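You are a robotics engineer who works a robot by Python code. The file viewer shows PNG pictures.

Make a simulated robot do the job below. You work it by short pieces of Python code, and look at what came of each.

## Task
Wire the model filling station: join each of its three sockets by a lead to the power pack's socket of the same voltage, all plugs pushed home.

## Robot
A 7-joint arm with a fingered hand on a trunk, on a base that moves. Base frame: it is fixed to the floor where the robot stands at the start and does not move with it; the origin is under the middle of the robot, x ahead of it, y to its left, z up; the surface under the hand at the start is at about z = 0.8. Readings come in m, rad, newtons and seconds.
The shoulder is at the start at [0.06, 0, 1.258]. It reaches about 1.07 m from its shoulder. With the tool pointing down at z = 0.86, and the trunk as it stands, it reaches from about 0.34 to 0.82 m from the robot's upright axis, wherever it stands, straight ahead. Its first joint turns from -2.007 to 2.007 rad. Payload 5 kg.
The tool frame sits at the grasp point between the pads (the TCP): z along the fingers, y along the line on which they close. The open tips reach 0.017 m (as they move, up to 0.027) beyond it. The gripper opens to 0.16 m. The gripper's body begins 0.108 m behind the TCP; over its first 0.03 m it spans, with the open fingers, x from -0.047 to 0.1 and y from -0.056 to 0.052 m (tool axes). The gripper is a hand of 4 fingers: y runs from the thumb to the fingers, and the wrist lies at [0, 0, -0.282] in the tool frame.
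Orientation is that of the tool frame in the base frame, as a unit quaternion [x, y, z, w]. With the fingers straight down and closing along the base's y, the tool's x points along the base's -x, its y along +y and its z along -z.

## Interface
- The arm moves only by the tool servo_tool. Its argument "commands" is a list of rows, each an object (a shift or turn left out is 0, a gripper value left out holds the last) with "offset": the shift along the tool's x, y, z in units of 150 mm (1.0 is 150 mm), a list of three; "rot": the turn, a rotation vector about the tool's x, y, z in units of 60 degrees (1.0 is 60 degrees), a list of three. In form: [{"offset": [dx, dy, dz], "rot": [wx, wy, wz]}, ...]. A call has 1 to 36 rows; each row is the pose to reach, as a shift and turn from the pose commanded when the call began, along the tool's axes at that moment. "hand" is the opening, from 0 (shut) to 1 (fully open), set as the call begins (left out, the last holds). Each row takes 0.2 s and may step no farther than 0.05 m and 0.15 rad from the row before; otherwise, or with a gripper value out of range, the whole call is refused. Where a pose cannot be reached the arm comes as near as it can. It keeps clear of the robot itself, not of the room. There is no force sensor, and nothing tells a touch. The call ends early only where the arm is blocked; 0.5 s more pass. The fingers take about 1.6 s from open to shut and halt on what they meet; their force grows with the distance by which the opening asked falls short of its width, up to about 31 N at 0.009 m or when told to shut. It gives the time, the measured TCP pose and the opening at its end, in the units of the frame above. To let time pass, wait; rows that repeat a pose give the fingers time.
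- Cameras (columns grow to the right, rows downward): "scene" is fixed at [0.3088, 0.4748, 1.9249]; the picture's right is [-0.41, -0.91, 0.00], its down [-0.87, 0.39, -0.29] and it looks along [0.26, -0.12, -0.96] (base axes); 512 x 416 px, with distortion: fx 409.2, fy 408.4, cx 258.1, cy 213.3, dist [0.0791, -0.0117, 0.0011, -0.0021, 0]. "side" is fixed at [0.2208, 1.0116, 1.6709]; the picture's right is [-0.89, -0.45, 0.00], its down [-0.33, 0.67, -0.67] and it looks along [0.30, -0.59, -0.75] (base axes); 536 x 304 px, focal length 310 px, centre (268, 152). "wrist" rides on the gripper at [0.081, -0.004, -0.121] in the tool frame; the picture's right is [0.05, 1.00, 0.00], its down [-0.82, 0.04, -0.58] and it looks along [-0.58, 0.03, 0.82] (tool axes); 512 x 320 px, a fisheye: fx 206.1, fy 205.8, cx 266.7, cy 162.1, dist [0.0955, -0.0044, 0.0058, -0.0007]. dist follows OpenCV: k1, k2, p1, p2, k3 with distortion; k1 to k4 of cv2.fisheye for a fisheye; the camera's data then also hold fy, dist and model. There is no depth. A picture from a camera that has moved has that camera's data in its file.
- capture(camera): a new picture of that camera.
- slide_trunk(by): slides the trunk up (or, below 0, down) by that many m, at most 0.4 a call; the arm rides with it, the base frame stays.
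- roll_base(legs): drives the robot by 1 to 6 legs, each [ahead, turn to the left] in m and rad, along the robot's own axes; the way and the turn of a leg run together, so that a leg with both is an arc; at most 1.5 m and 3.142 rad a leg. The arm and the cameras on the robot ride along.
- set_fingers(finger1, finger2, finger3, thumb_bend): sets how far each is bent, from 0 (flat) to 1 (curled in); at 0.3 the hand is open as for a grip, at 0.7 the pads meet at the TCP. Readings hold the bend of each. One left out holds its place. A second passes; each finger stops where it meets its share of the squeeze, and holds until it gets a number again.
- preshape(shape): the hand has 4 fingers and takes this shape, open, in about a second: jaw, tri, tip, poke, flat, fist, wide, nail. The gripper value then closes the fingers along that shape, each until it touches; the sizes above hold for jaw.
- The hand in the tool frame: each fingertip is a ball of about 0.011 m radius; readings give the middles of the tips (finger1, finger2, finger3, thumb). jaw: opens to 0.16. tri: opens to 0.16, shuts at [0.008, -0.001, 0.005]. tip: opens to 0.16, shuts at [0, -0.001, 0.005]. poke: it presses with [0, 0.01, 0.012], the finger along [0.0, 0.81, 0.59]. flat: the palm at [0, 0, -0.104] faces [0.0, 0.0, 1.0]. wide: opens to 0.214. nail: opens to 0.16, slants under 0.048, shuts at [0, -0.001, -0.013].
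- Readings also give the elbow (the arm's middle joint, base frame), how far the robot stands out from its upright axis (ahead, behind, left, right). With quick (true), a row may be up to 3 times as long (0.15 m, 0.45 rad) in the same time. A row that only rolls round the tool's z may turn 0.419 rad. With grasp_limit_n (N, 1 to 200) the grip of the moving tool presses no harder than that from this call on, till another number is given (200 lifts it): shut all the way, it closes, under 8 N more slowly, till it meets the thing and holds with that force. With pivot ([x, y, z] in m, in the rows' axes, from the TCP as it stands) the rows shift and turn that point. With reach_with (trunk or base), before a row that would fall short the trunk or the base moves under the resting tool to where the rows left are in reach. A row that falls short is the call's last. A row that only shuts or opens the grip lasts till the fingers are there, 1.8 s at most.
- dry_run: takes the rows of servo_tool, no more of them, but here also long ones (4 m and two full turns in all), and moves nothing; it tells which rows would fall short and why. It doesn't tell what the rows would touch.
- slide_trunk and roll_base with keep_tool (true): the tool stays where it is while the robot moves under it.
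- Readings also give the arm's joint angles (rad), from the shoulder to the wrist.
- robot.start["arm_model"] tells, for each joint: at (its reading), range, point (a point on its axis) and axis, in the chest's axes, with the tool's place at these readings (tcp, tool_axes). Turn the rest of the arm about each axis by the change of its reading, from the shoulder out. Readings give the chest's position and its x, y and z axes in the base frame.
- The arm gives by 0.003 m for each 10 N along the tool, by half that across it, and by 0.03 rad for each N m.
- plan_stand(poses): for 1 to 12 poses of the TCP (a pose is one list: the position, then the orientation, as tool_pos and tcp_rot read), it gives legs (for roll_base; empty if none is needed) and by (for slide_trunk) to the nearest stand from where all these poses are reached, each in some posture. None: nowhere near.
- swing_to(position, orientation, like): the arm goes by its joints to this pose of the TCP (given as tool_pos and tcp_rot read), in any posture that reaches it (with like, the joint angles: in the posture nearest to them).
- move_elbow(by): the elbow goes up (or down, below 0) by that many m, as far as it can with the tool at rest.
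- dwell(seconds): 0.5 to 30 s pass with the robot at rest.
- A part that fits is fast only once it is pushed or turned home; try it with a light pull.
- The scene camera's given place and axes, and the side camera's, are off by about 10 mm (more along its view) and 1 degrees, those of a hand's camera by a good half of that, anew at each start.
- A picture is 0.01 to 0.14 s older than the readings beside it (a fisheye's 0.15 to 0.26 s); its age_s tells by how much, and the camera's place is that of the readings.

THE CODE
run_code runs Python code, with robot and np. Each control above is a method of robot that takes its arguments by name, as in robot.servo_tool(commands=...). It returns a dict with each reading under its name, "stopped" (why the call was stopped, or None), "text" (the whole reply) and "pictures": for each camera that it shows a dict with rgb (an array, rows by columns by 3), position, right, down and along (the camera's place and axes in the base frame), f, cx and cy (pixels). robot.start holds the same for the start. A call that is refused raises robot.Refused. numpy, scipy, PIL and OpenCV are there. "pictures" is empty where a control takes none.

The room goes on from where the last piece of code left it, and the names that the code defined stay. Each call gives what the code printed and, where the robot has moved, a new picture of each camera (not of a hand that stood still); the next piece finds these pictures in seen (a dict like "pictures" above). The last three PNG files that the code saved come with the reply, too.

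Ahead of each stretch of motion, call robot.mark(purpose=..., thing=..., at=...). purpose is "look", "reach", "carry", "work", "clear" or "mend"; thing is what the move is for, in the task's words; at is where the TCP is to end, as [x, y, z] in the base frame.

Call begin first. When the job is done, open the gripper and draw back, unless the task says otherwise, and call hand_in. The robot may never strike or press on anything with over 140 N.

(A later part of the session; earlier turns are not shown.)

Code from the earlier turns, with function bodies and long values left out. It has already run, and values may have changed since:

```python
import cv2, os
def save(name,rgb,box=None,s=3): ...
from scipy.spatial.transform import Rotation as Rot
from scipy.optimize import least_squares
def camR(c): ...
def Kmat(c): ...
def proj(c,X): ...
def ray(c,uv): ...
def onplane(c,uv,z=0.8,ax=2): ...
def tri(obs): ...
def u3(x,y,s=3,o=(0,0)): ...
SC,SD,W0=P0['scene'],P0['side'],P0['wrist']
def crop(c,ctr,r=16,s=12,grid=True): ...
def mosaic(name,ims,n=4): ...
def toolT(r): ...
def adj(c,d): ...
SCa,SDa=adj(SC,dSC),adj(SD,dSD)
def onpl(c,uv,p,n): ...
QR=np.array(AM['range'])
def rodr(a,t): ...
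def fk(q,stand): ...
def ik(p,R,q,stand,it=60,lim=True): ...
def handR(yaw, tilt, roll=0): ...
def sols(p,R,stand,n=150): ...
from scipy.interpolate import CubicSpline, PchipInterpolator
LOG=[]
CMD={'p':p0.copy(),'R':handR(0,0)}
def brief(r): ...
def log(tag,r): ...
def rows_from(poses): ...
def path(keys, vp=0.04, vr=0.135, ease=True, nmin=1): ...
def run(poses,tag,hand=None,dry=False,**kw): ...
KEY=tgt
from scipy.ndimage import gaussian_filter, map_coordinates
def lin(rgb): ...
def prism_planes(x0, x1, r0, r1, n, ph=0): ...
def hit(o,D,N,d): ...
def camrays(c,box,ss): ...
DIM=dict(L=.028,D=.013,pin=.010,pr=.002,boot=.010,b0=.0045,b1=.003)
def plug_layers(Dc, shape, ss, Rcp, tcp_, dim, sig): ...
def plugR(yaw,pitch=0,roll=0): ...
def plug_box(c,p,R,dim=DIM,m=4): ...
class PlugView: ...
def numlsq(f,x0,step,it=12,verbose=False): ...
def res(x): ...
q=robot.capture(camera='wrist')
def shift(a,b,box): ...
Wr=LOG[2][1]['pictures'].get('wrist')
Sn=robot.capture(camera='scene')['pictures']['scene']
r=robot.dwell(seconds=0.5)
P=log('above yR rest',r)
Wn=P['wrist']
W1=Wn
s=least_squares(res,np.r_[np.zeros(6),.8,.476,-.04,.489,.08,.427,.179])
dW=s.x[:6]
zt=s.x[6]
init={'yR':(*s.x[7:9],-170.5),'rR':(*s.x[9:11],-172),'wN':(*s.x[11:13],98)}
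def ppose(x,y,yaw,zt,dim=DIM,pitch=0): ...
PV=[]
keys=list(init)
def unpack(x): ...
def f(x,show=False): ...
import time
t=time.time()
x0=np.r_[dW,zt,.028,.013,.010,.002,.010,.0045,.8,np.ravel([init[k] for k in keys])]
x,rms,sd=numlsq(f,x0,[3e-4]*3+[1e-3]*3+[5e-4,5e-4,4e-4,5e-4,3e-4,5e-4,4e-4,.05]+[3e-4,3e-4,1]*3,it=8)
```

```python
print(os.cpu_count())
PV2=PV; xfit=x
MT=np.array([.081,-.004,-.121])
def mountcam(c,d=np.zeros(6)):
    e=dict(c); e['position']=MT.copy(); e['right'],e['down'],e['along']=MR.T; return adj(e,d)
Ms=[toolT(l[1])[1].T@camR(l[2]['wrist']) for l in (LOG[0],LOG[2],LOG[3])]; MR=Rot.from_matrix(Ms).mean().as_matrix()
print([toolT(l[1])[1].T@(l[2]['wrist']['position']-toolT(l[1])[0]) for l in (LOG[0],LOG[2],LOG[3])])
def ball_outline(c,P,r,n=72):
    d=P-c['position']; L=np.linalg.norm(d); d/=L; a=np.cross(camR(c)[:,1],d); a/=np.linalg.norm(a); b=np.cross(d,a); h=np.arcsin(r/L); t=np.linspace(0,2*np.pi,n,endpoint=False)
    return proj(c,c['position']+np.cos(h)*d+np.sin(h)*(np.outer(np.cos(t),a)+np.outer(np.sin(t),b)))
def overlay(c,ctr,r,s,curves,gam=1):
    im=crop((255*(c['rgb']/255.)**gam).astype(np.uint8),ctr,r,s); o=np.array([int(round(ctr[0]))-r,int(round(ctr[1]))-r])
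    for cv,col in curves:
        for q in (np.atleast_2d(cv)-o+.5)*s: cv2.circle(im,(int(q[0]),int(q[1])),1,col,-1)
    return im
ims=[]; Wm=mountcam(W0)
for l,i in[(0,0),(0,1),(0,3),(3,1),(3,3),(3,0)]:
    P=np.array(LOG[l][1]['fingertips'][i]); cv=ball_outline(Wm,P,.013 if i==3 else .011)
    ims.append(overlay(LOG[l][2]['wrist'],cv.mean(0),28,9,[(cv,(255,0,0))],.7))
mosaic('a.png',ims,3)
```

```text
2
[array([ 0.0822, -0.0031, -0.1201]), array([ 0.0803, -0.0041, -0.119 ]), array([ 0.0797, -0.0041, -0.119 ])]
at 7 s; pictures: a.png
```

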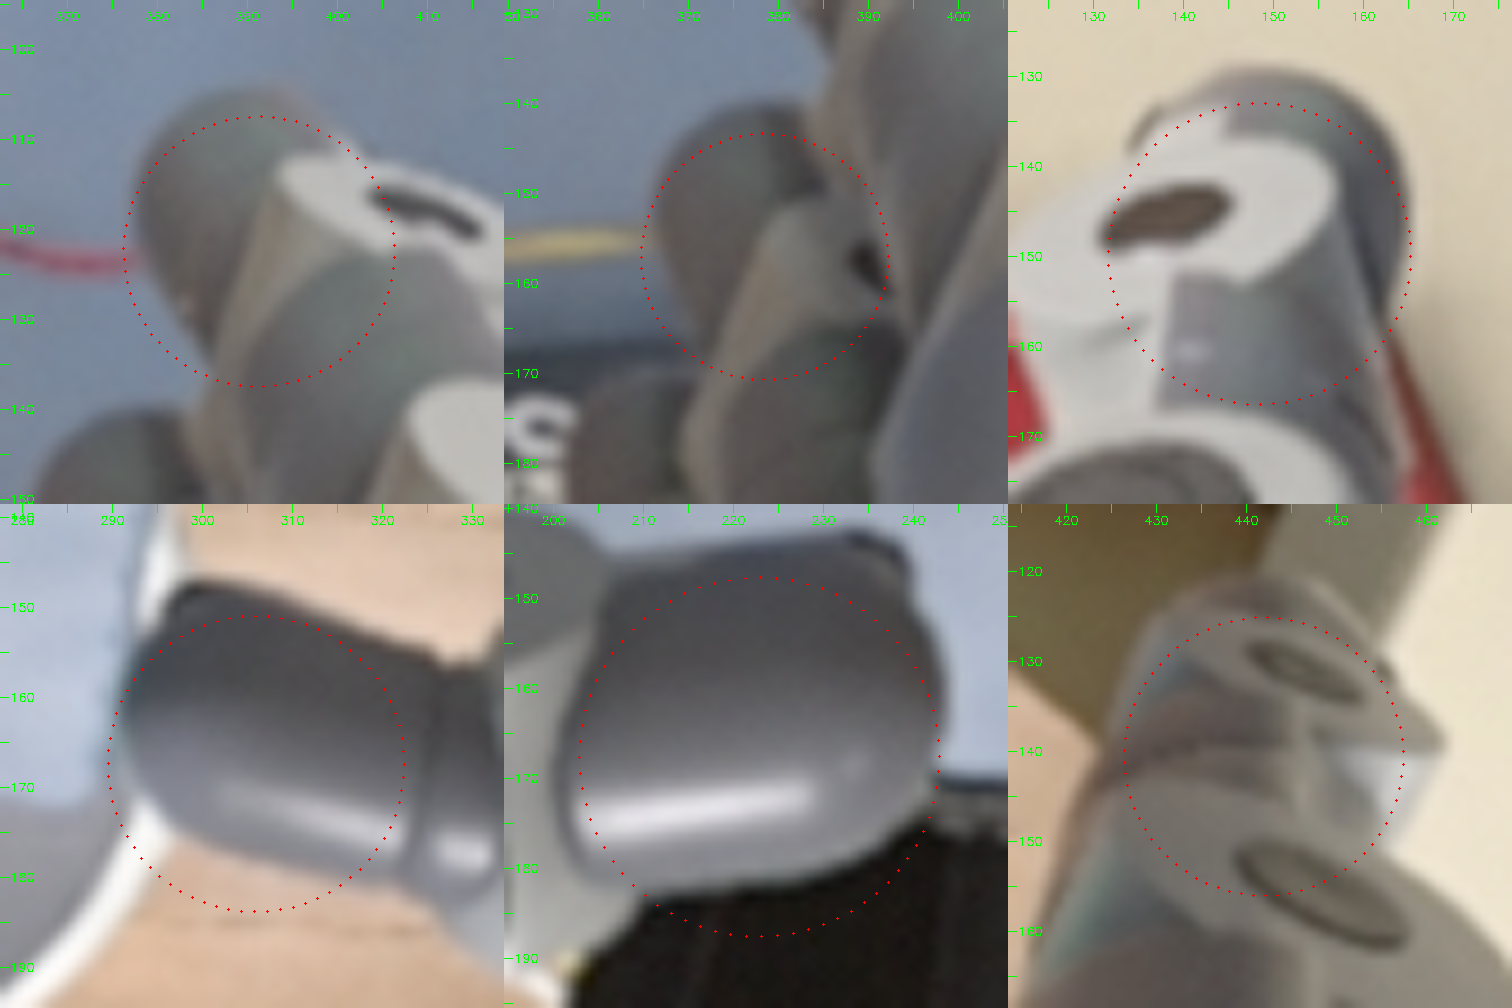

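```python
# observations of plug middles as found by the model fit
OB=[]
for i,k in enumerate(keys):
    P=np.r_[xfit[14+3*i:16+3*i],xfit[6]+xfit[8]/2]
    for li in(0,3):
        c=LOG[li][2]['wrist']; OB.append((li,k,proj(adj(c,xfit[:6]),P)[0]))
print(OB)
TIPOB=[(0,0,(391.3,119.5)),(0,1,(379.5,153.4)),(0,3,(148.2,145.9)),(3,1,(306.6,161.9)),(3,3,(223.4,162.3))]
def camtool(c):
    R=camR(c)@MR.T; return c['position']-R@MT,R
def meanpose(li):
    a=toolT(LOG[li][1]); b=camtool(LOG[li][2]['wrist'])
    return (a[0]+b[0])/2,Rot.from_matrix([a[1],b[1]]).mean().as_matrix()
def wcam(c,p,R,d):
    e=mountcam(c,d); Rc=R@camR(e); e['position']=p+R@e['position']; e['right'],e['down'],e['along']=Rc.T; return e
def res(x):
    d=x[:6]; r=[]
    cams={}
    for j,li in enumerate((0,3)):
        p,R=meanpose(li); e=x[13+6*j:19+6*j]; cams[li]=wcam(W0,p+e[:3],Rot.from_rotvec(e[3:]).as_matrix()@R,d); r+=list(e/np.array([.0006]*3+[.0015]*3))
    for li,k,uv in OB:
        i=keys.index(k); r+=list((proj(cams[li],np.r_[x[7+2*i:9+2*i],x[6]+.006])[0]-uv)/.3)
    m=mountcam(W0,d)
    for li,i,uv in TIPOB: r+=list((proj(m,LOG[li][1]['fingertips'][i])[0]-uv)/1.0)
    return np.r_[r,d/np.array([.004]*3+[.007]*3)]
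s=least_squares(res,np.r_[np.zeros(6),.8,.476,-.04,.489,.08,.427,.179,np.zeros(12)],x_scale=1e-3); print(s.x,s.fun.round(1)); print(np.sqrt(np.diag(np.linalg.inv(s.jac.T@s.jac)))[:13])
dW=s.x[:6]
p,R=meanpose(3); print(p,CMD['p'])
```

```text
[(0, 'yR', array([278.4149,  46.5245])), (3, 'yR', array([263.9052, 117.7126])), (0, 'rR', array([339.7771,  59.0266])), (3, 'rR', array([155.2897,  88.4853])), (0, 'wN', array([390.4379,  36.6996])), (3, 'wN', array([ 92.0915, 125.8838]))]
[-0.0006  0.0036  0.0005  0.0042  0.0023 -0.0011  0.8001  0.4751 -0.0394  0.4866  0.0819  0.4254  0.1796 -0.0001  0.0001 -0.      0.0002  0.0002 -0.0001
  0.0001 -0.0001  0.      0.0001 -0.      0.    ] [-0.2  0.2 -0.1  0.1  0.1 -0.   0.2 -0.2  0.1  0.  -0.   0.   0.3 -0.2  0.2 -0.1  0.1 -0.1  0.1 -0.1 -0.2  0.1 -0.1  0.1  0.1 -1.  -0.7  0.   0.4 -0.2 -0.2
  1.  -0.2  0.5 -0.1  0.9  0.1  0.6  0.3 -0.2]
[0.0008 0.0007 0.0008 0.0043 0.0038 0.0035 0.003  0.001  0.0006 0.0011 0.0016 0.0018 0.0025]
[ 0.4846 -0.0402  0.8905] [ 0.485 -0.041  0.89 ]
at 7 s; pictures: none, as the robot has not moved
```

```python
Wm=mountcam(W0,dW)
for nm,uv in[('thumb IP mid',(190,167)),('thumb MCP mid',(140,203)),('finger DIP mid',(342,172))]: print(nm,onplane(Wm,[uv],0,ax=0))
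print('IP disc',onplane(Wm,[(186,149)],-0.019),'nail corner thumb',onplane(Wm,[(238.5,146)],-0.002),'finger',onplane(Wm,[(297,149.5)],0.0))
def path(keys,vp=.04,vr=.135,head=(.6,),tail=(.55,.2,.03)):
    K=np.array(keys,float)
    d=np.maximum(np.linalg.norm(np.diff(K[:,:3],axis=0),axis=1)/vp,np.radians(np.linalg.norm(np.diff(K[:,3:],axis=0),axis=1))/vr)+1e-6
    s=np.r_[0,np.cumsum(d)]; f=PchipInterpolator(s,K); u=np.linspace(0,s[-1],400); Q=f(u)
    Rs=Rot.from_matrix([handR(*q[3:]) for q in Q])
    c=np.r_[0,np.cumsum(np.maximum(np.linalg.norm(np.diff(Q[:,:3],axis=0),axis=1)/vp,(Rs[:-1].inv()*Rs[1:]).magnitude()/vr)+1e-9)]
    n=max(0,int(np.ceil(c[-1]-sum(head)-sum(tail)))); w=np.array(list(head)+[1]*n+list(tail))
    t=np.cumsum(w)/w.sum()*c[-1]; Q=f(np.interp(t,c,u))
    return [(q[:3],handR(*q[3:])) for q in Q]
def dirv(yaw): return np.array([np.cos(np.radians(yaw)),np.sin(np.radians(yaw)),0])
g=np.array([.4751,-.0394,0])-dirv(-169)*.007
tgt=[g[0],g[1],0.815,-169,0,0]
r=run(path([KEY,tgt],vp=.025),'low over yR',hand=0.024/0.16); KEY=tgt
P=LOG[-1][2]; W2=P['wrist']
save('a.png',W2['rgb'],(160,90,370,210),7)
```

```text
thumb IP mid [[ 0.     -0.0491 -0.0208]]
thumb MCP mid [[ 0.     -0.0676 -0.0546]]
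finger DIP mid [[ 0.      0.0493 -0.0193]]
IP disc [[ 0.0123 -0.0502 -0.019 ]] nail corner thumb [[ 0.0056 -0.0198 -0.002 ]] finger [[0.0037 0.0209 0.    ]]
{'stopped': None, 'clock': 8.1, 'tool_pos': [0.4833, -0.0373, 0.8152], 'tcp_rot': [0.995, 0.095, -0.001, -0.001], 'gripper_width': 0.0228, 'joint angles': [-0.335, 0.946, -0.456, 2.108, 1.105, 0.454, 0.127], 'fingertips': [[0.0294, 0.1227, -0.0142], [0.0004, 0.0223, -0.0125], [-0.0306, 0.1232, -0.0138], [0.0, -0.0249, -0.0145]], 'robot x, y, heading': [0.0014, 0.0007, -0.002]}
err mm [1.3286 0.7643 0.2   ] deg [ 0.1031  0.1251 -0.0922]
at 8 s; pictures: scene, wrist, side, a.png
```

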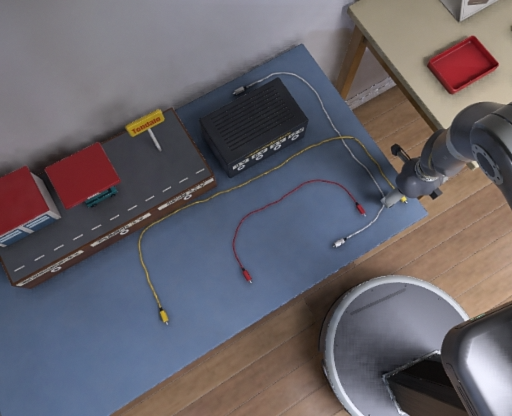

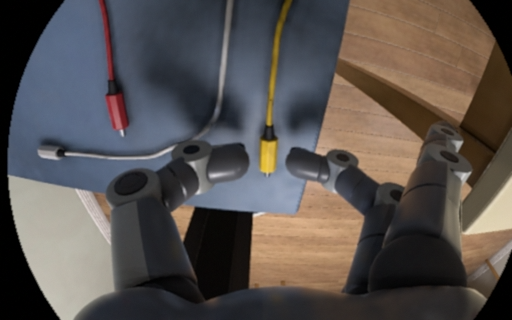

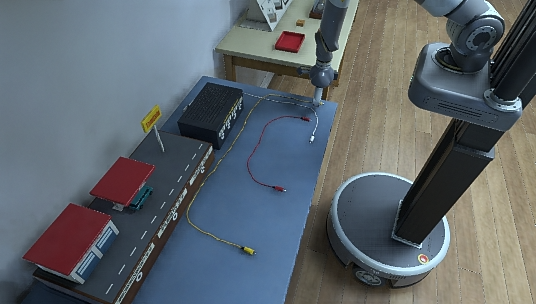

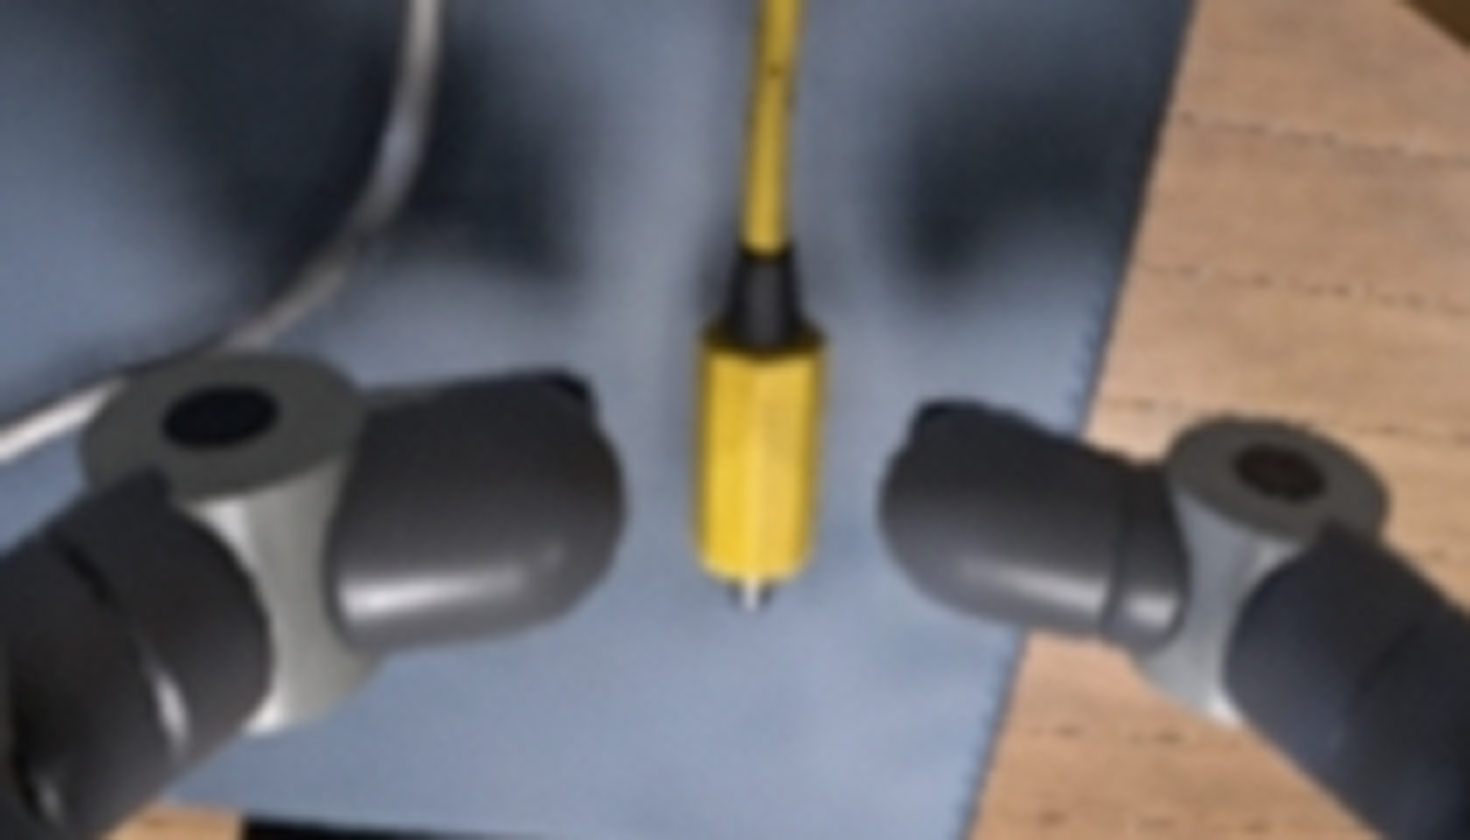

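```python
def fproj(c,Y):
    r=np.hypot(Y[...,0],Y[...,1]); th=np.arctan2(r,Y[...,2]); k=c['dist']; t2=th*th
    s=th*(1+t2*(k[0]+t2*(k[1]+t2*(k[2]+t2*k[3]))))/np.maximum(r,1e-12)
    return np.stack([c['f']*Y[...,0]*s+c['cx'],c['fy']*Y[...,1]*s+c['cy']],-1)
def ring(x,r,n,ph=0):
    a=ph+2*np.pi*np.arange(n)/n; return np.c_[np.full(n,x),r*np.sin(a),r*np.cos(a)]
DIM=dict(L=.028,D=.0125,pin=.009,pr=.0018,boot=.0105,b0=.004,b1=.0028)
def plug_labels(c,box,ss,Rcp,tc,dim):
    lab=np.zeros(((box[3]-box[1])*ss,(box[2]-box[0])*ss),np.uint8); L=dim['L']
    def px(P): return np.round(((fproj(c,P@Rcp.T+tc)-box[:2]+.5)*ss-.5)*16).astype(np.int32)
    def hull(P,v): cv2.fillConvexPoly(lab,cv2.convexHull(px(P)),v,cv2.LINE_8,4)
    o=-Rcp.T@tc
    def pin(): hull(np.r_[ring(0,dim['pr'],10),ring(dim['pin'],dim['pr'],10)],11)
    def boot():
        hull(np.r_[ring(-L,dim['b0'],10),ring(-L-dim['boot'],dim['b1'],10)],12)
    def cord(): hull(np.r_[ring(-L-dim['boot'],.002,8),ring(-L-dim['boot']-.008,.002,8)],13)
    def body():
        A=ring(0,dim['D']/2,8); B=ring(-L,dim['D']/2,8); a=px(A); b=px(B)
        hull(np.r_[A,B],9 if o[0]<0 else 10)
        for i in range(8):
            j=(i+1)%8; n=(A[i]+A[j])/2
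            if (o-n)@n>0: cv2.fillConvexPoly(lab,np.array([a[i],a[j],b[j],b[i]]),i+1,cv2.LINE_8,4)
    order=[pin,body,boot,cord] if o[0]<-L-dim['boot'] else [pin,cord,boot,body] if o[0]<0 else [cord,boot,body,pin]
    if -L-dim['boot']<=o[0]<-L: order=[pin,body,cord,boot]
    for f_ in order: f_()
    return lab
class PlugView:
    def __init__(s,c,box,ss=8,mask=None):
        s.c=c; s.box=np.array(box); s.ss=ss; s.img=lin(c['rgb'][box[1]:box[3],box[0]:box[2]])
        s.w=np.ones(s.img.shape[:2]) if mask is None else mask[box[1]:box[3],box[0]:box[2]].astype(float)
        h,w=s.w.shape; s.yy,s.xx=np.mgrid[-1:1:h*1j,-1:1:w*1j]
    def res(s,cam,p,R,dim=None,sig=.8,show=False):
        dim=dim or DIM; Rc=camR(cam); lab=plug_labels(s.c,s.box,s.ss,Rc.T@R,Rc.T@(p-cam['position']),dim); h,w=s.w.shape
        idx=(np.arange(h*s.ss)//s.ss)[:,None]*w+(np.arange(w*s.ss)//s.ss)[None,:]
        Ls=np.bincount((lab.astype(int)*h*w+idx).ravel(),minlength=14*h*w).reshape(14,h,w)[1:]/s.ss**2
        Ls=gaussian_filter(Ls,(0,sig,sig),mode='nearest')
        tot=Ls.sum(0); bg=1-tot; xx,yy=s.xx,s.yy; sh=gaussian_filter(tot,2.5,mode='nearest')
        B=np.r_[Ls,[bg,bg*xx,bg*yy,bg*xx*xx,bg*yy*yy,bg*xx*yy,bg*sh,bg*sh*xx,bg*sh*yy]].reshape(22,-1).T; W=s.w.ravel()[:,None]; Y=s.img.reshape(-1,3)
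        prior=np.zeros((22,3)); body=Ls[:8].sum(0).ravel()**3*W[:,0]; prior[:10]=(body@Y)/body.sum(); prior[8]*=.3; prior[10:13]=[[150]*3,[35]*3,prior[0]]
        lam=np.diag([.3]*13+[1e-4]*6+[.02]*3); BW=B*W
        C=np.linalg.solve(BW.T@BW+lam,BW.T@(Y*W)+lam@prior); M=B@C
        if show: return np.concatenate([s.img,M.reshape(h,w,3),128+2*((Y-M)*W).reshape(h,w,3)],1).clip(0,255).astype(np.uint8)
        return np.r_[((Y-M)*W).ravel(),(np.sqrt(np.diag(lam))[:,None]*(C-prior)).ravel()]
def big(i,s=5): return cv2.resize(i,None,fx=s,fy=s,interpolation=cv2.INTER_NEAREST)
def camof(li,d=None): return wcam(W0,*meanpose(li),dW if d is None else d)
def fit_table_plug(li,x0,zt=.8,free=()):
    c=LOG[li][2]['wrist']; cam=camof(li); v=PlugView(c,plug_box(cam,*ppose(*x0,zt,DIM),DIM,3))
    def un(x):
        d=dict(DIM); d.update(zip(free,x[3:])); return d
    f=lambda x,show=False: v.res(cam,*ppose(*x[:3],zt,un(x)),un(x),un(x).get('sig',.85),show)
    x,rms,sd=numlsq(f,np.r_[x0,[DIM.get(k,.85) for k in free]],[2e-4,2e-4,.7]+[.05 if k=='sig' else 2e-4 for k in free])
    return x,rms,f(x,True),proj(cam,np.r_[x[:2],zt+un(x)['D']/2])[0]
init={'yR':(.4751,-.0394,-169),'rR':(.4866,.0819,-174),'wN':(.4254,.1796,97.5)}
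t=time.time(); ims=[]; OB=[]
for li in(0,3,4):
    for k in keys:
        x,rms,im,uv=fit_table_plug(li,init[k],free=('L','D','sig')); print(li,k,x,round(rms,1)); ims.append(big(im,4)); OB.append((li,k,uv))
print(time.time()-t); mosaic('a.png',ims,3)
```

```text
0 yR [   0.4756   -0.0399 -167.6082    0.0281    0.0127    0.9177] 5.2
0 rR [   0.4868    0.0815 -173.1102    0.0276    0.0129    0.925 ] 3.5
0 wN [ 0.4256  0.1787 97.8718  0.0293  0.0129  0.7791] 9.0
3 yR [   0.4754   -0.0393 -168.0861    0.0276    0.0133    0.972 ] 6.7
3 rR [   0.487     0.0816 -174.4862    0.0264    0.0129    1.0222] 6.1
3 wN [ 0.426   0.1779 97.3218  0.0276  0.0134  0.7957] 9.1
4 yR [   0.4767   -0.0392 -167.4111    0.0278    0.012     1.4084] 8.7
4 rR [   0.4886    0.0806 -175.3448    0.0264    0.012     1.607 ] 7.5
4 wN [ 0.4296  0.1744 96.8656  0.0268  0.0135  0.9799] 10.3
3.057347536087036
at 8 s; pictures: a.png
```

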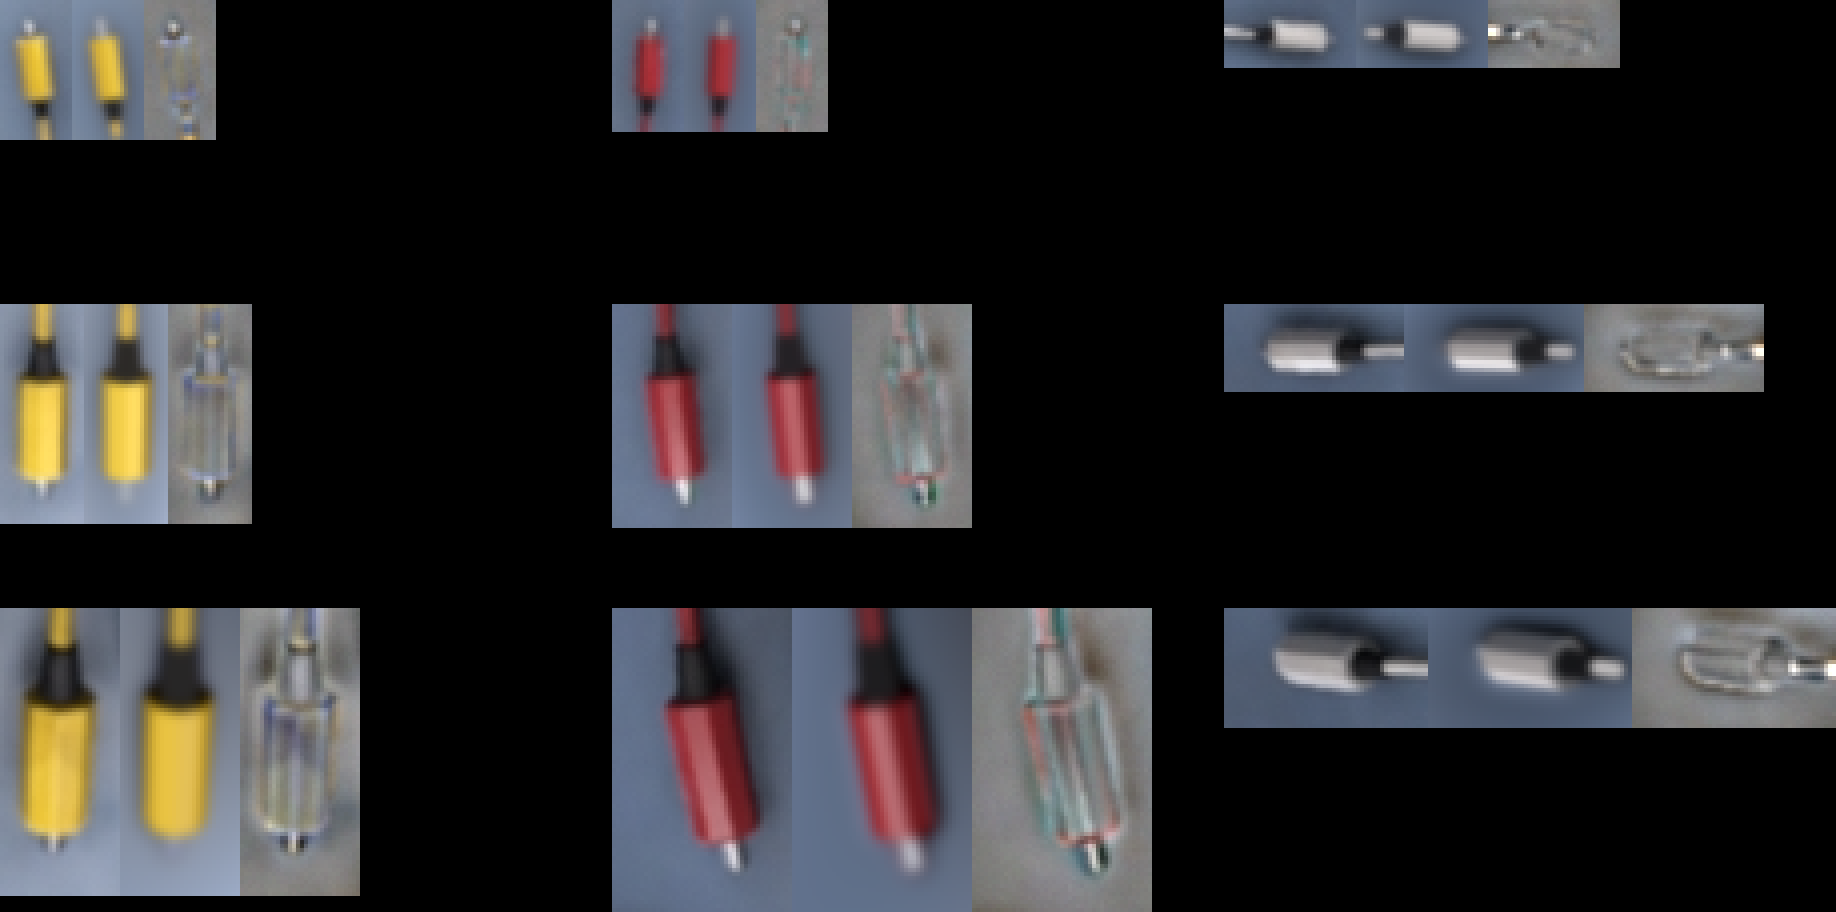

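```python
r=robot.dwell(seconds=0.5); brief(r); P=log('low over yR rest',r); W3=P['wrist']
for b in [(255,120,282,180),(100,80,135,140),(30,138,75,168)]: print(shift(W2,W3,b))
YC=np.array([[.299,.587,.114],[-.169,-.331,.5],[.5,-.419,-.081]])
def pv_res(s,cam,p,R,dim=None,sig=.8,show=False):
    dim=dim or DIM; Rc=camR(cam); lab=plug_labels(s.c,s.box,s.ss,Rc.T@R,Rc.T@(p-cam['position']),dim); h,w=s.w.shape
    idx=(np.arange(h*s.ss)//s.ss)[:,None]*w+(np.arange(w*s.ss)//s.ss)[None,:]
    L0=np.bincount((lab.astype(int)*h*w+idx).ravel(),minlength=14*h*w).reshape(14,h,w)[1:]/s.ss**2
    Yall=s.img.reshape(-1,3)@YC.T; W=s.w.ravel()[:,None]; out=[]; Ms=[]; xx,yy=s.xx,s.yy
    for ch,sg,gray in(([0],sig,(150,35)),([1,2],dim.get('sigc',1.4),(0,0))):
        Ls=gaussian_filter(L0,(0,sg,sg),mode='nearest'); tot=Ls.sum(0); bg=1-tot; sh=gaussian_filter(tot,2.5,mode='nearest')
        B=np.r_[Ls,[bg,bg*xx,bg*yy,bg*xx*xx,bg*yy*yy,bg*xx*yy,bg*sh,bg*sh*xx,bg*sh*yy]].reshape(22,-1).T; Y=Yall[:,ch]
        prior=np.zeros((22,len(ch))); body=Ls[:8].sum(0).ravel()**3*W[:,0]; prior[:10]=(body@Y)/body.sum(); prior[8]*=.3; prior[10]=gray[0]; prior[11]=gray[1]; prior[12]=prior[0]
        lam=np.diag([.3]*13+[1e-4]*6+[.02]*3); BW=B*W
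        C=np.linalg.solve(BW.T@BW+lam,BW.T@(Y*W)+lam@prior); M=B@C; Ms.append(M)
        e=((Y-M)*W).ravel(); out+=[e/np.sqrt(np.sqrt(1+(e/12)**2)),(np.sqrt(np.diag(lam))[:,None]*(C-prior)).ravel()]
    if show:
        M=np.concatenate(Ms,1)@np.linalg.inv(YC).T
        return np.concatenate([s.img,M.reshape(h,w,3),128+2*((s.img.reshape(-1,3)-M)*W).reshape(h,w,3)],1).clip(0,255).astype(np.uint8)
    return np.concatenate(out)
PlugView.res=pv_res; DIM['sigc']=1.4
ims=[]; OB=[]
for li in(0,3,5):
    for k in keys:
        x,rms,im,uv=fit_table_plug(li,init[k],free=('L','D','sig')); print(li,k,x,round(rms,1)); ims.append(big(im,4)); OB.append((li,k,uv))
mosaic('a.png',ims,3)
def res(x):
    d=x[:6]; r=[]; cams={}
    for j,li in enumerate((0,3,5)):
        p,R=meanpose(li); e=x[13+6*j:19+6*j]; cams[li]=wcam(W0,p+e[:3],Rot.from_rotvec(e[3:]).as_matrix()@R,d); r+=list(e/np.array([.0006]*3+[.0015]*3))
    for li,k,uv in OB:
        i=keys.index(k); r+=list((proj(cams[li],np.r_[x[7+2*i:9+2*i],x[6]+.0063])[0]-uv)/(.6 if k=='wN' else .3))
    m=mountcam(W0,d)
    for li,i,uv in TIPOB: r+=list((proj(m,LOG[li][1]['fingertips'][i])[0]-uv)/1.0)
    return np.r_[r,d/np.array([.004]*3+[.007]*3)]
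s=least_squares(res,np.r_[np.zeros(6),.8,.476,-.04,.489,.08,.427,.179,np.zeros(18)],x_scale=1e-3); print(s.x,s.fun.round(1)); print(np.sqrt(np.diag(np.linalg.inv(s.jac.T@s.jac)))[:13])
print(meanpose(5)[0],CMD['p'])
```

```text
{'stopped': None, 'clock': 8.6, 'tool_pos': [0.4832, -0.0371, 0.8155], 'tcp_rot': [0.995, 0.095, -0.001, -0.001], 'gripper_width': 0.0228, 'joint angles': [-0.335, 0.946, -0.456, 2.108, 1.107, 0.452, 0.126], 'fingertips': [[0.0301, 0.1234, -0.0124], [0.0004, 0.0223, -0.0125], [-0.0305, 0.1228, -0.0132], [0.0, -0.0249, -0.0145]], 'robot x, y, heading': [0.0014, 0.0007, -0.002]}
[-0.16  0.39]
[-0.39  0.17]
[-0.26  0.37]
0 yR [   0.4755   -0.0398 -167.7928    0.0282    0.0126    0.8085] 2.3
0 rR [   0.4869    0.0815 -172.971     0.0276    0.0126    0.7211] 1.7
0 wN [ 0.4255  0.1788 97.9885  0.0286  0.0128  0.7758] 3.4
3 yR [   0.4751   -0.0394 -168.1116    0.028     0.0129    0.929 ] 3.4
3 rR [   0.4869    0.0816 -174.1811    0.0266    0.0129    0.9039] 3.0
3 wN [ 0.4261  0.1774 97.5716  0.0281  0.0137  0.7632] 3.9
5 yR [   0.4762   -0.0388 -167.5738    0.0278    0.0124    1.3516] 4.2
5 rR [   0.4879    0.0813 -174.94      0.0266    0.0122    1.631 ] 3.5
5 wN [ 0.4288  0.1749 97.2888  0.0275  0.0138  0.8884] 4.3
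[-0.0005  0.0039  0.0005  0.0062  0.0018 -0.0011  0.7977  0.4747 -0.0395  0.4865  0.0829  0.425   0.1801 -0.0001  0.0002  0.      0.0003  0.0002 -0.0002
  0.0003  0.     -0.0002 -0.0001 -0.0002 -0.0001 -0.0001 -0.0002  0.0002  0.0003  0.0001  0.0002] [-0.2  0.3  0.   0.2  0.2 -0.1  0.5  0.1 -0.3 -0.  -0.1 -0.1 -0.2 -0.4  0.3  0.2  0.1  0.2  0.1 -0.5  0.4  0.2 -0.4  0.2 -0.  -0.2  0.1 -0.   0.  -0.2  0.1
 -0.   0.1  0.  -0.4  0.4  0.1 -1.  -0.7  0.1  0.3 -0.2 -0.2  0.9 -0.2  0.5 -0.1  1.   0.1  0.9  0.3 -0.2]
[0.0008 0.0007 0.0008 0.0037 0.0037 0.0034 0.0017 0.0008 0.0005 0.0009 0.0011 0.0015 0.0017]
[ 0.4825 -0.037   0.8146] [ 0.482  -0.0381  0.815 ]
at 9 s; pictures: scene, wrist, side, a.png
```

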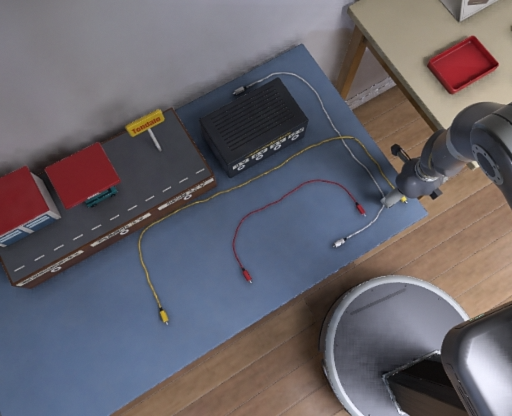

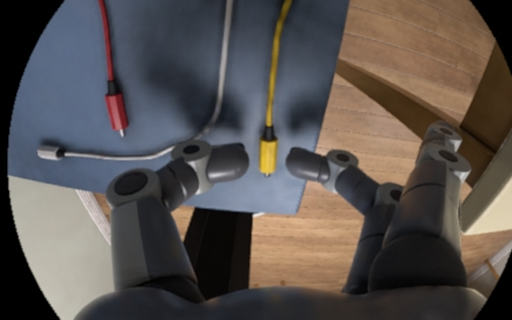

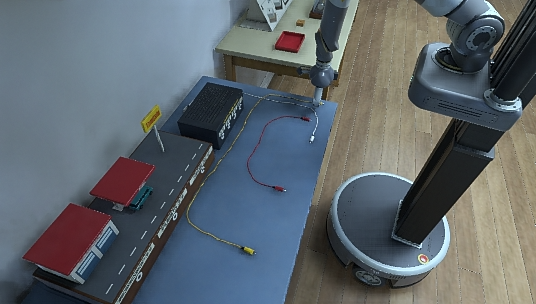

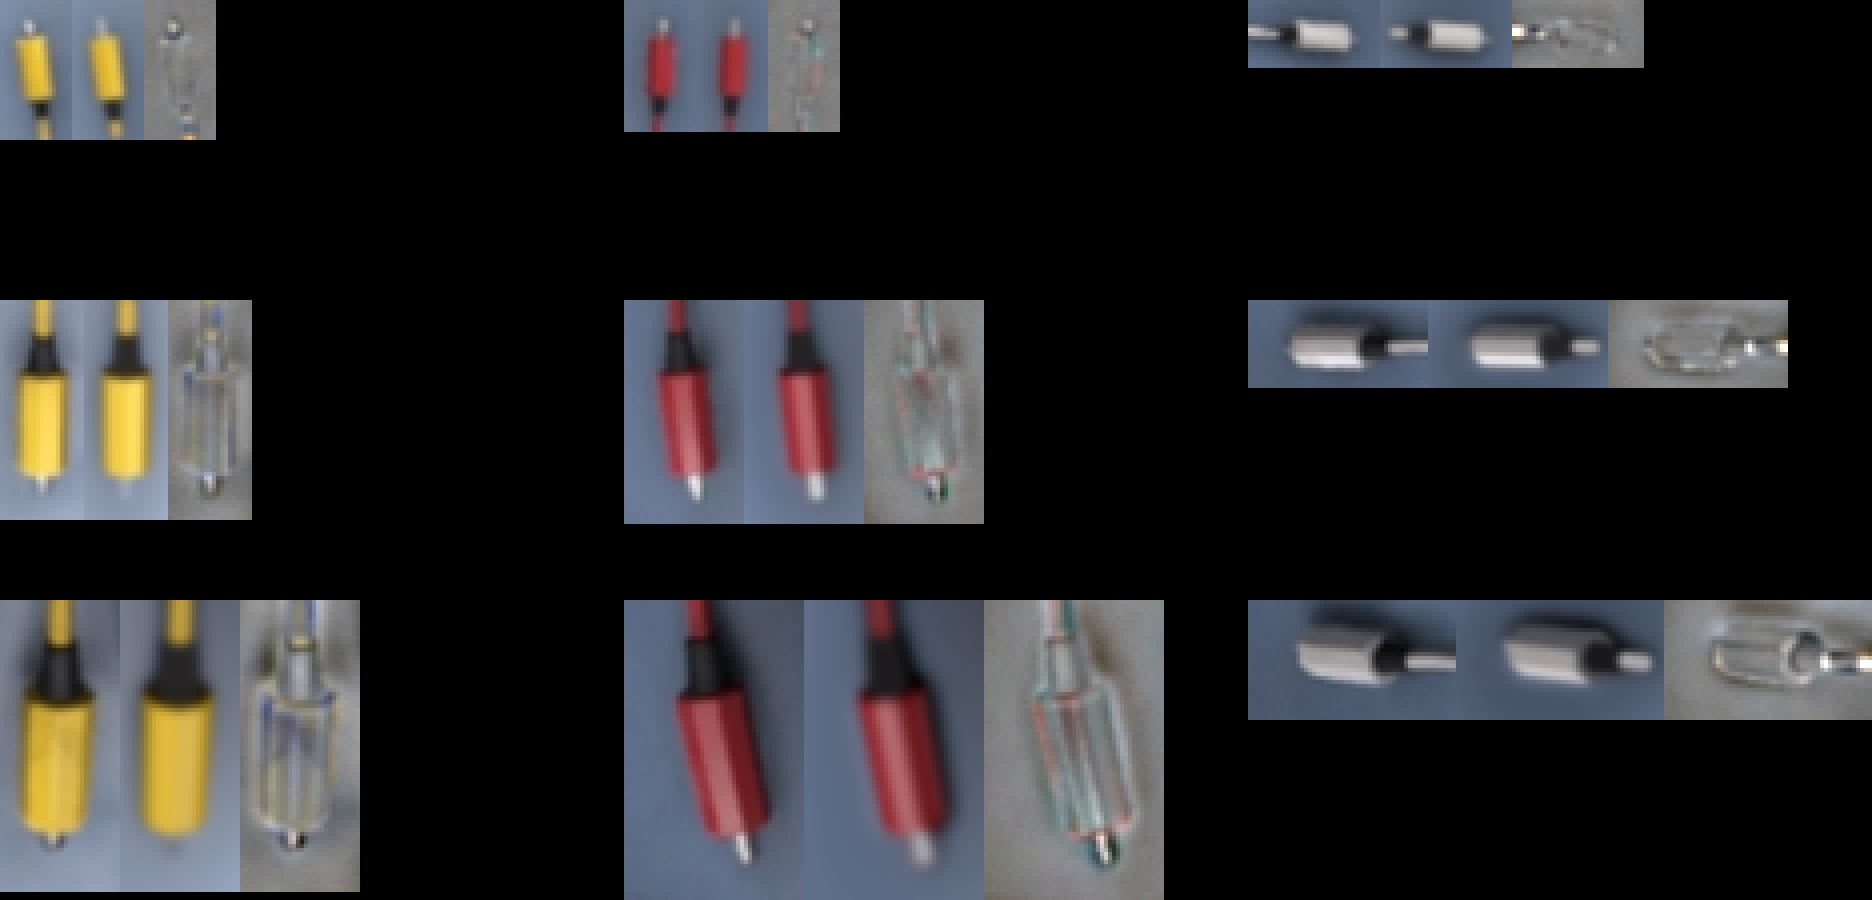

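```python
dW=s.x[:6].copy(); ZT=0.7977
tgt=[0.4816,-0.0388,0.7975,-168,0,0]
r=run(path([KEY,tgt],vp=.01,head=(),tail=(.5,.1)),'down yR'); KEY=tgt
A=LOG[-1][2]['wrist']
r=run([(np.array(KEY[:3]),handR(*KEY[3:]))],'shut yR',hand=0,grasp_limit_n=5)
B=LOG[-1][2]['wrist']
mosaic('a.png',[crop(A,(267,162),42,9),crop(B,(267,162),42,9)],2)
```

```text
{'stopped': None, 'clock': 9.6, 'tool_pos': [0.4813, -0.0376, 0.7992], 'tcp_rot': [0.994, 0.105, -0.002, 0.0], 'gripper_width': 0.0232, 'joint angles': [-0.3, 0.979, -0.414, 2.093, 1.152, 0.415, 0.079], 'fingertips': [[0.0301, 0.1234, -0.0124], [0.0004, 0.0223, -0.0125], [-0.0305, 0.1228, -0.0132], [0.0, -0.0249, -0.0145]], 'robot x, y, heading': [0.0014, 0.0007, -0.002]}
err mm [-0.3  1.2  1.7] deg [-0.024  0.228  0.06 ]
{'stopped': None, 'clock': 10.3, 'tool_pos': [0.4815, -0.0379, 0.7993], 'tcp_rot': [0.994, 0.105, -0.001, 0.0], 'gripper_width': 0.0132, 'joint angles': [-0.298, 0.979, -0.414, 2.093, 1.152, 0.415, 0.077], 'fingertips': [[0.0301, 0.1234, -0.0124], [0.0, 0.0153, -0.0119], [-0.0305, 0.1228, -0.0132], [-0.0003, -0.0189, -0.0141]], 'robot x, y, heading': [0.0014, 0.0007, -0.002]}
err mm [-0.1  0.9  1.8] deg [-0.012  0.114  0.06 ]
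at 10 s; pictures: scene, wrist, side, a.png
```

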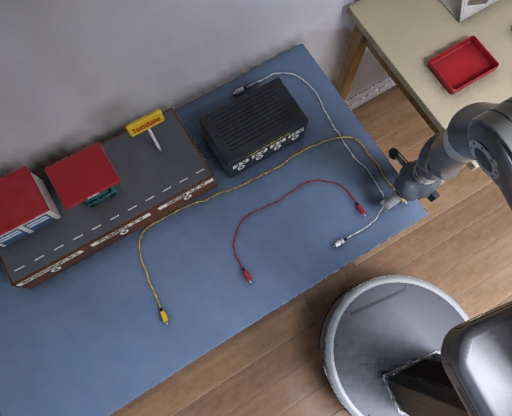

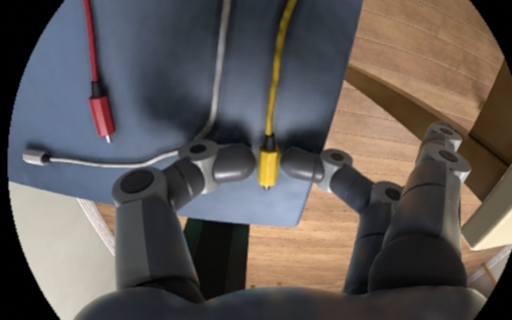

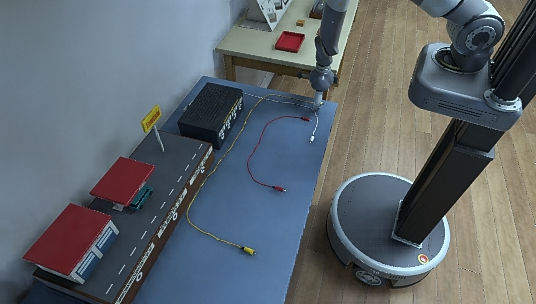

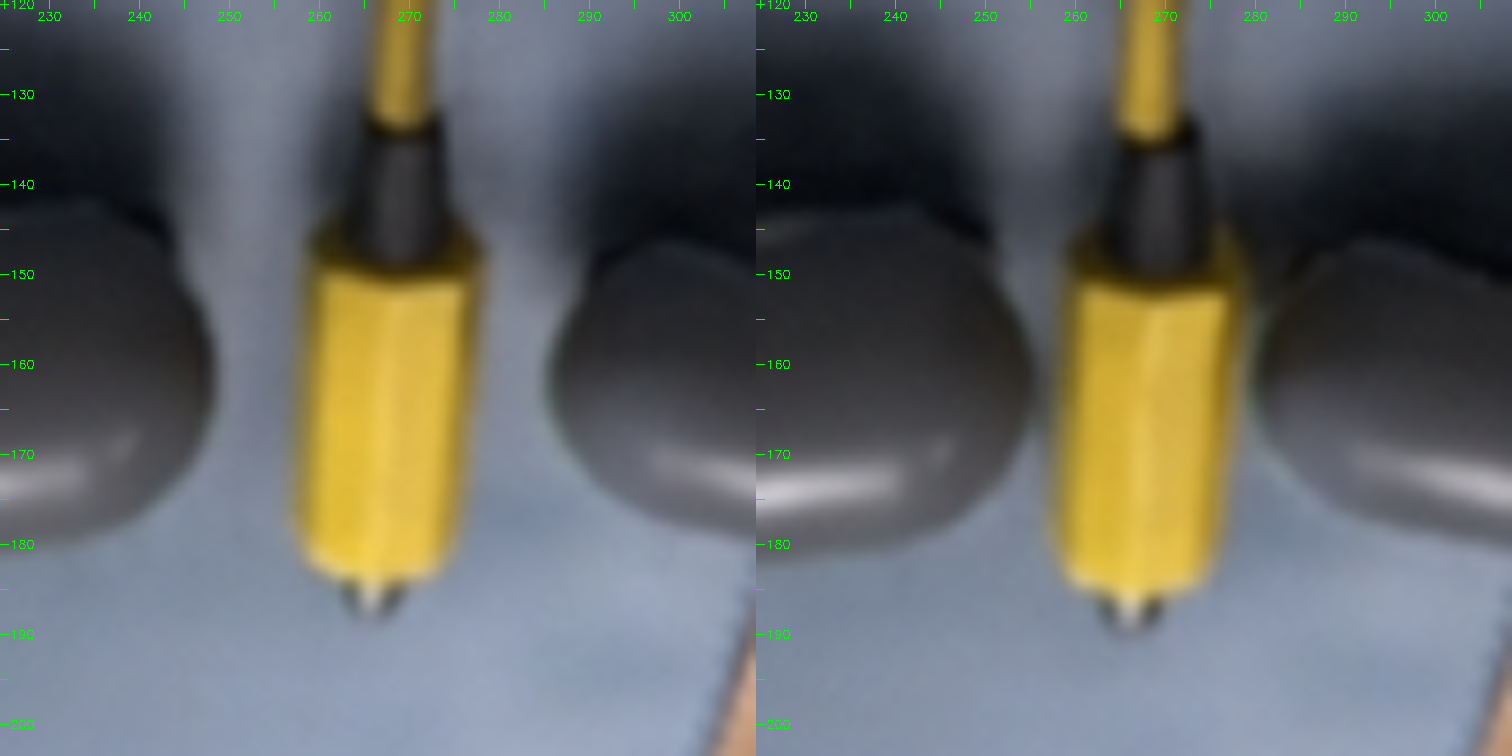

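```python
robot.mark(purpose='carry',thing='yellow lead, right plug',at=[0.62,0.885,0.845])
tgt=list(KEY); tgt[2]=0.84
r=run(path([KEY,tgt],vp=.008,head=(.5,),tail=(.6,.1)),'lift yR'); KEY=tgt
B=LOG[-1][2]['wrist']
mosaic('a.png',[crop(A,(267,162),42,9),crop(B,(267,162),42,9)],2)
```

```text
{'stopped': None, 'clock': 12.3, 'tool_pos': [0.4828, -0.0392, 0.8413], 'tcp_rot': [0.994, 0.105, -0.001, 0.0], 'gripper_width': 0.0082, 'joint angles': [-0.372, 0.892, -0.504, 2.135, 1.021, 0.492, 0.162], 'fingertips': [[0.0296, 0.1045, 0.0003], [0.0002, 0.0143, -0.0121], [-0.0308, 0.1047, 0.0012], [-0.0002, -0.0189, -0.0143]], 'robot x, y, heading': [0.0014, 0.0007, -0.002]}
err mm [ 1.2 -0.4  1.3] deg [-0.012  0.114  0.06 ]
at 12 s; pictures: scene, wrist, side, a.png
```

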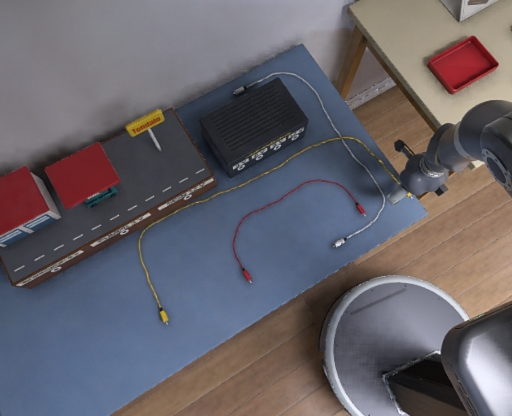

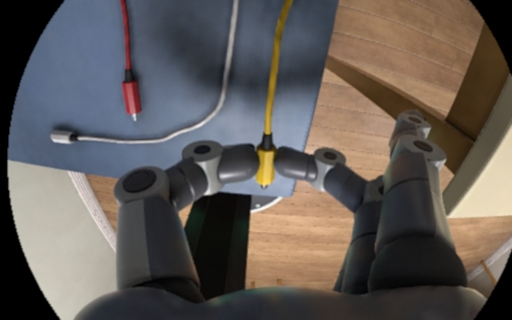

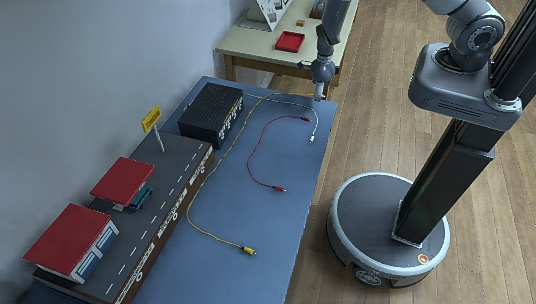

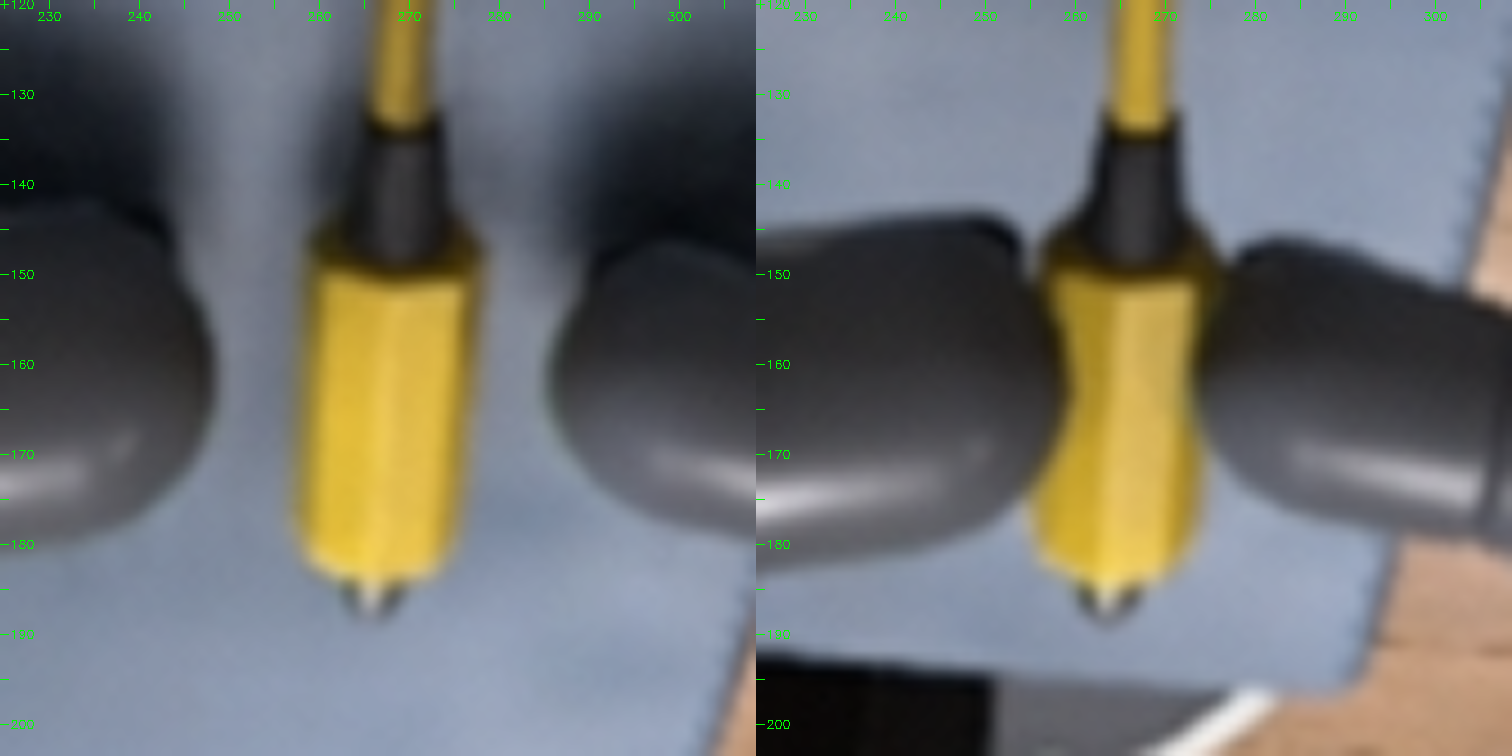

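```python
print(LOG[-1][1]['bend'],LOG[-2][1]['bend'],LOG[-1][1]['stands out'],LOG[-1][1]['chest position'],LOG[-1][1]['elbow'])
def circ(r,z,n=200): t=np.linspace(0,2*np.pi,n); return np.c_[r*np.cos(t),r*np.sin(t),np.full(n,z)]
rimS=[u3(*p) for p in[(1000,930),(1060,862),(1180,825),(1300,858),(1385,932),(973,1050),(985,1150),(1030,1235)]]
rimD=[u3(*p) for p in[(1000,620),(1040,550),(1130,517),(1210,540),(1350,710),(1300,805),(1190,815),(1060,760),(1002,680)]]
def rr(x): return np.r_[np.linalg.norm(onplane(SCa,rimS,x[1])[:,:2]-x[2:],axis=1),np.linalg.norm(onplane(SDa,rimD,x[1])[:,:2]-x[2:],axis=1)]-x[0]
s2=least_squares(rr,[.3,.3,0,0]); print(s2.x,s2.fun)
cv=lambda c:[(proj(c,circ(.345,.02)),(255,0,0)),(proj(c,circ(.302,.02)),(0,255,0)),(proj(c,circ(.345,.2)),(255,255,0))]
mosaic('a.png',[overlay(SC,(390,340),90,4,cv(SCa),.7),overlay(SD,(385,225),90,4,cv(SDa),.7)],2)
A0=7.6; nv=dirv(A0); tv=dirv(A0+90)
def nt(n,t,z): return n*nv+t*tv+np.array([0,0,z])
def tont(p): p=np.array(p); return np.stack([p@nv,p@tv,p[...,2]],-1)
def track(keys,q,st,verbose=False):
    out=[]; q=np.array(q,float)
    for p,R in path(keys):
        for k in range(3):
            _,_,J,_=fk(q,st); N=np.eye(7)-np.linalg.pinv(J)@J; u=(q-QR.mean(1))/(np.ptp(QR,axis=1)/2)
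            q=q-N@(0.25*u**3+np.array([0,0,.1*q[2],0,0,0,0]))
            q,e=ik(p,R,q,st)
        out.append(np.r_[q,e])
    return np.array(out)
for zs in (1.258,1.1):
    b=nt(.05,.25,0); st=(b[0],b[1],np.radians(A0+10),zs); q=[0,.6,0,1.8,0,1,-2]; print(zs)
    mid=[*nt(.62,.15,.95),A0,0,0]
    for nm,k in[('S3',[*nt(.744,.791,.84),A0,0,33]),('S1',[*nt(.744,.415,.84),A0,0,33]),('P4',[*nt(.75,.054,.84),A0,0,38]),('yL',[.435,.686,.8,-175,0,0]),('rL',[.445,.447,.8,-175,0,0]),('rR',[.487,.082,.8,-174,0,0]),('wN',[.425,.18,.8,-263,0,0]),('wNcw',[.425,.18,.8,97,0,0])]:
        T=track([mid,k],q,st); print(nm,T[-1].round(2),T[:,7].max().round(3))
```

```text
[0.17, 0.73, 0.17, 0.58] [0.02, 0.72, 0.02, 0.58] [0.588, 0.302, 0.345, 0.345] [0.0007, -0.0007, 1.2587] [0.3699, 0.0996, 1.4748]
[0.2921 0.2647 0.0072 0.0148] [ 0.004   0.0071  0.0082  0.0066  0.0035 -0.0022  0.0054  0.0085 -0.0097 -0.0113  0.0028 -0.0113  0.0021  0.0032 -0.0131 -0.0041  0.0002]
1.258
S3 [-0.24  1.49  0.35  0.69  0.03  0.87 -1.57  0.  ] 0.0
S1 [ 0.53  1.27  0.56  1.34 -0.14  0.78 -1.97  0.  ] 0.0
P4 [ 0.84  1.57  0.45  0.58 -0.4   1.66 -2.68  0.  ] 0.0
yL [-0.86  1.08 -0.4   1.69  0.59  0.61  1.62  0.  ] 0.0
rL [-0.33  0.91 -0.2   2.13  0.94  0.22  0.95  0.  ] 0.0
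rR [ 0.53  0.95 -0.23  2.    0.66  0.32  0.3   0.  ] 0.0
wN [ 0.55  0.88 -0.02  2.26  1.41  0.01  1.35  0.  ] 0.0
wNcw [ 0.61  0.88  0.04  2.26 -1.53  0.04 -2.03  0.  ] 0.0
1.1
S3 [-0.24  1.17  0.28  0.88  0.07  0.98 -1.53  0.  ] 0.0
S1 [ 0.49  0.94  0.48  1.45  0.01  0.98 -2.02  0.  ] 0.0
P4 [ 0.89  1.24  0.46  0.83 -0.39  1.73 -2.63  0.  ] 0.0
yL [-0.8   0.73 -0.33  1.79  0.15  0.79  1.86  0.  ] 0.0
rL [-0.4   0.5  -0.3   2.24  0.21  0.51  1.49  0.  ] 0.0
rR [ 0.52  0.56 -0.25  2.1   0.12  0.59  0.65  0.  ] 0.0
wN [ 0.    0.5  -0.61  2.38  0.56  0.51  2.    0.  ] 0.0
wNcw [ 1.26  0.55  0.76  2.38 -1.    0.58 -2.9   0.  ] 0.0
at 12 s; pictures: a.png
```

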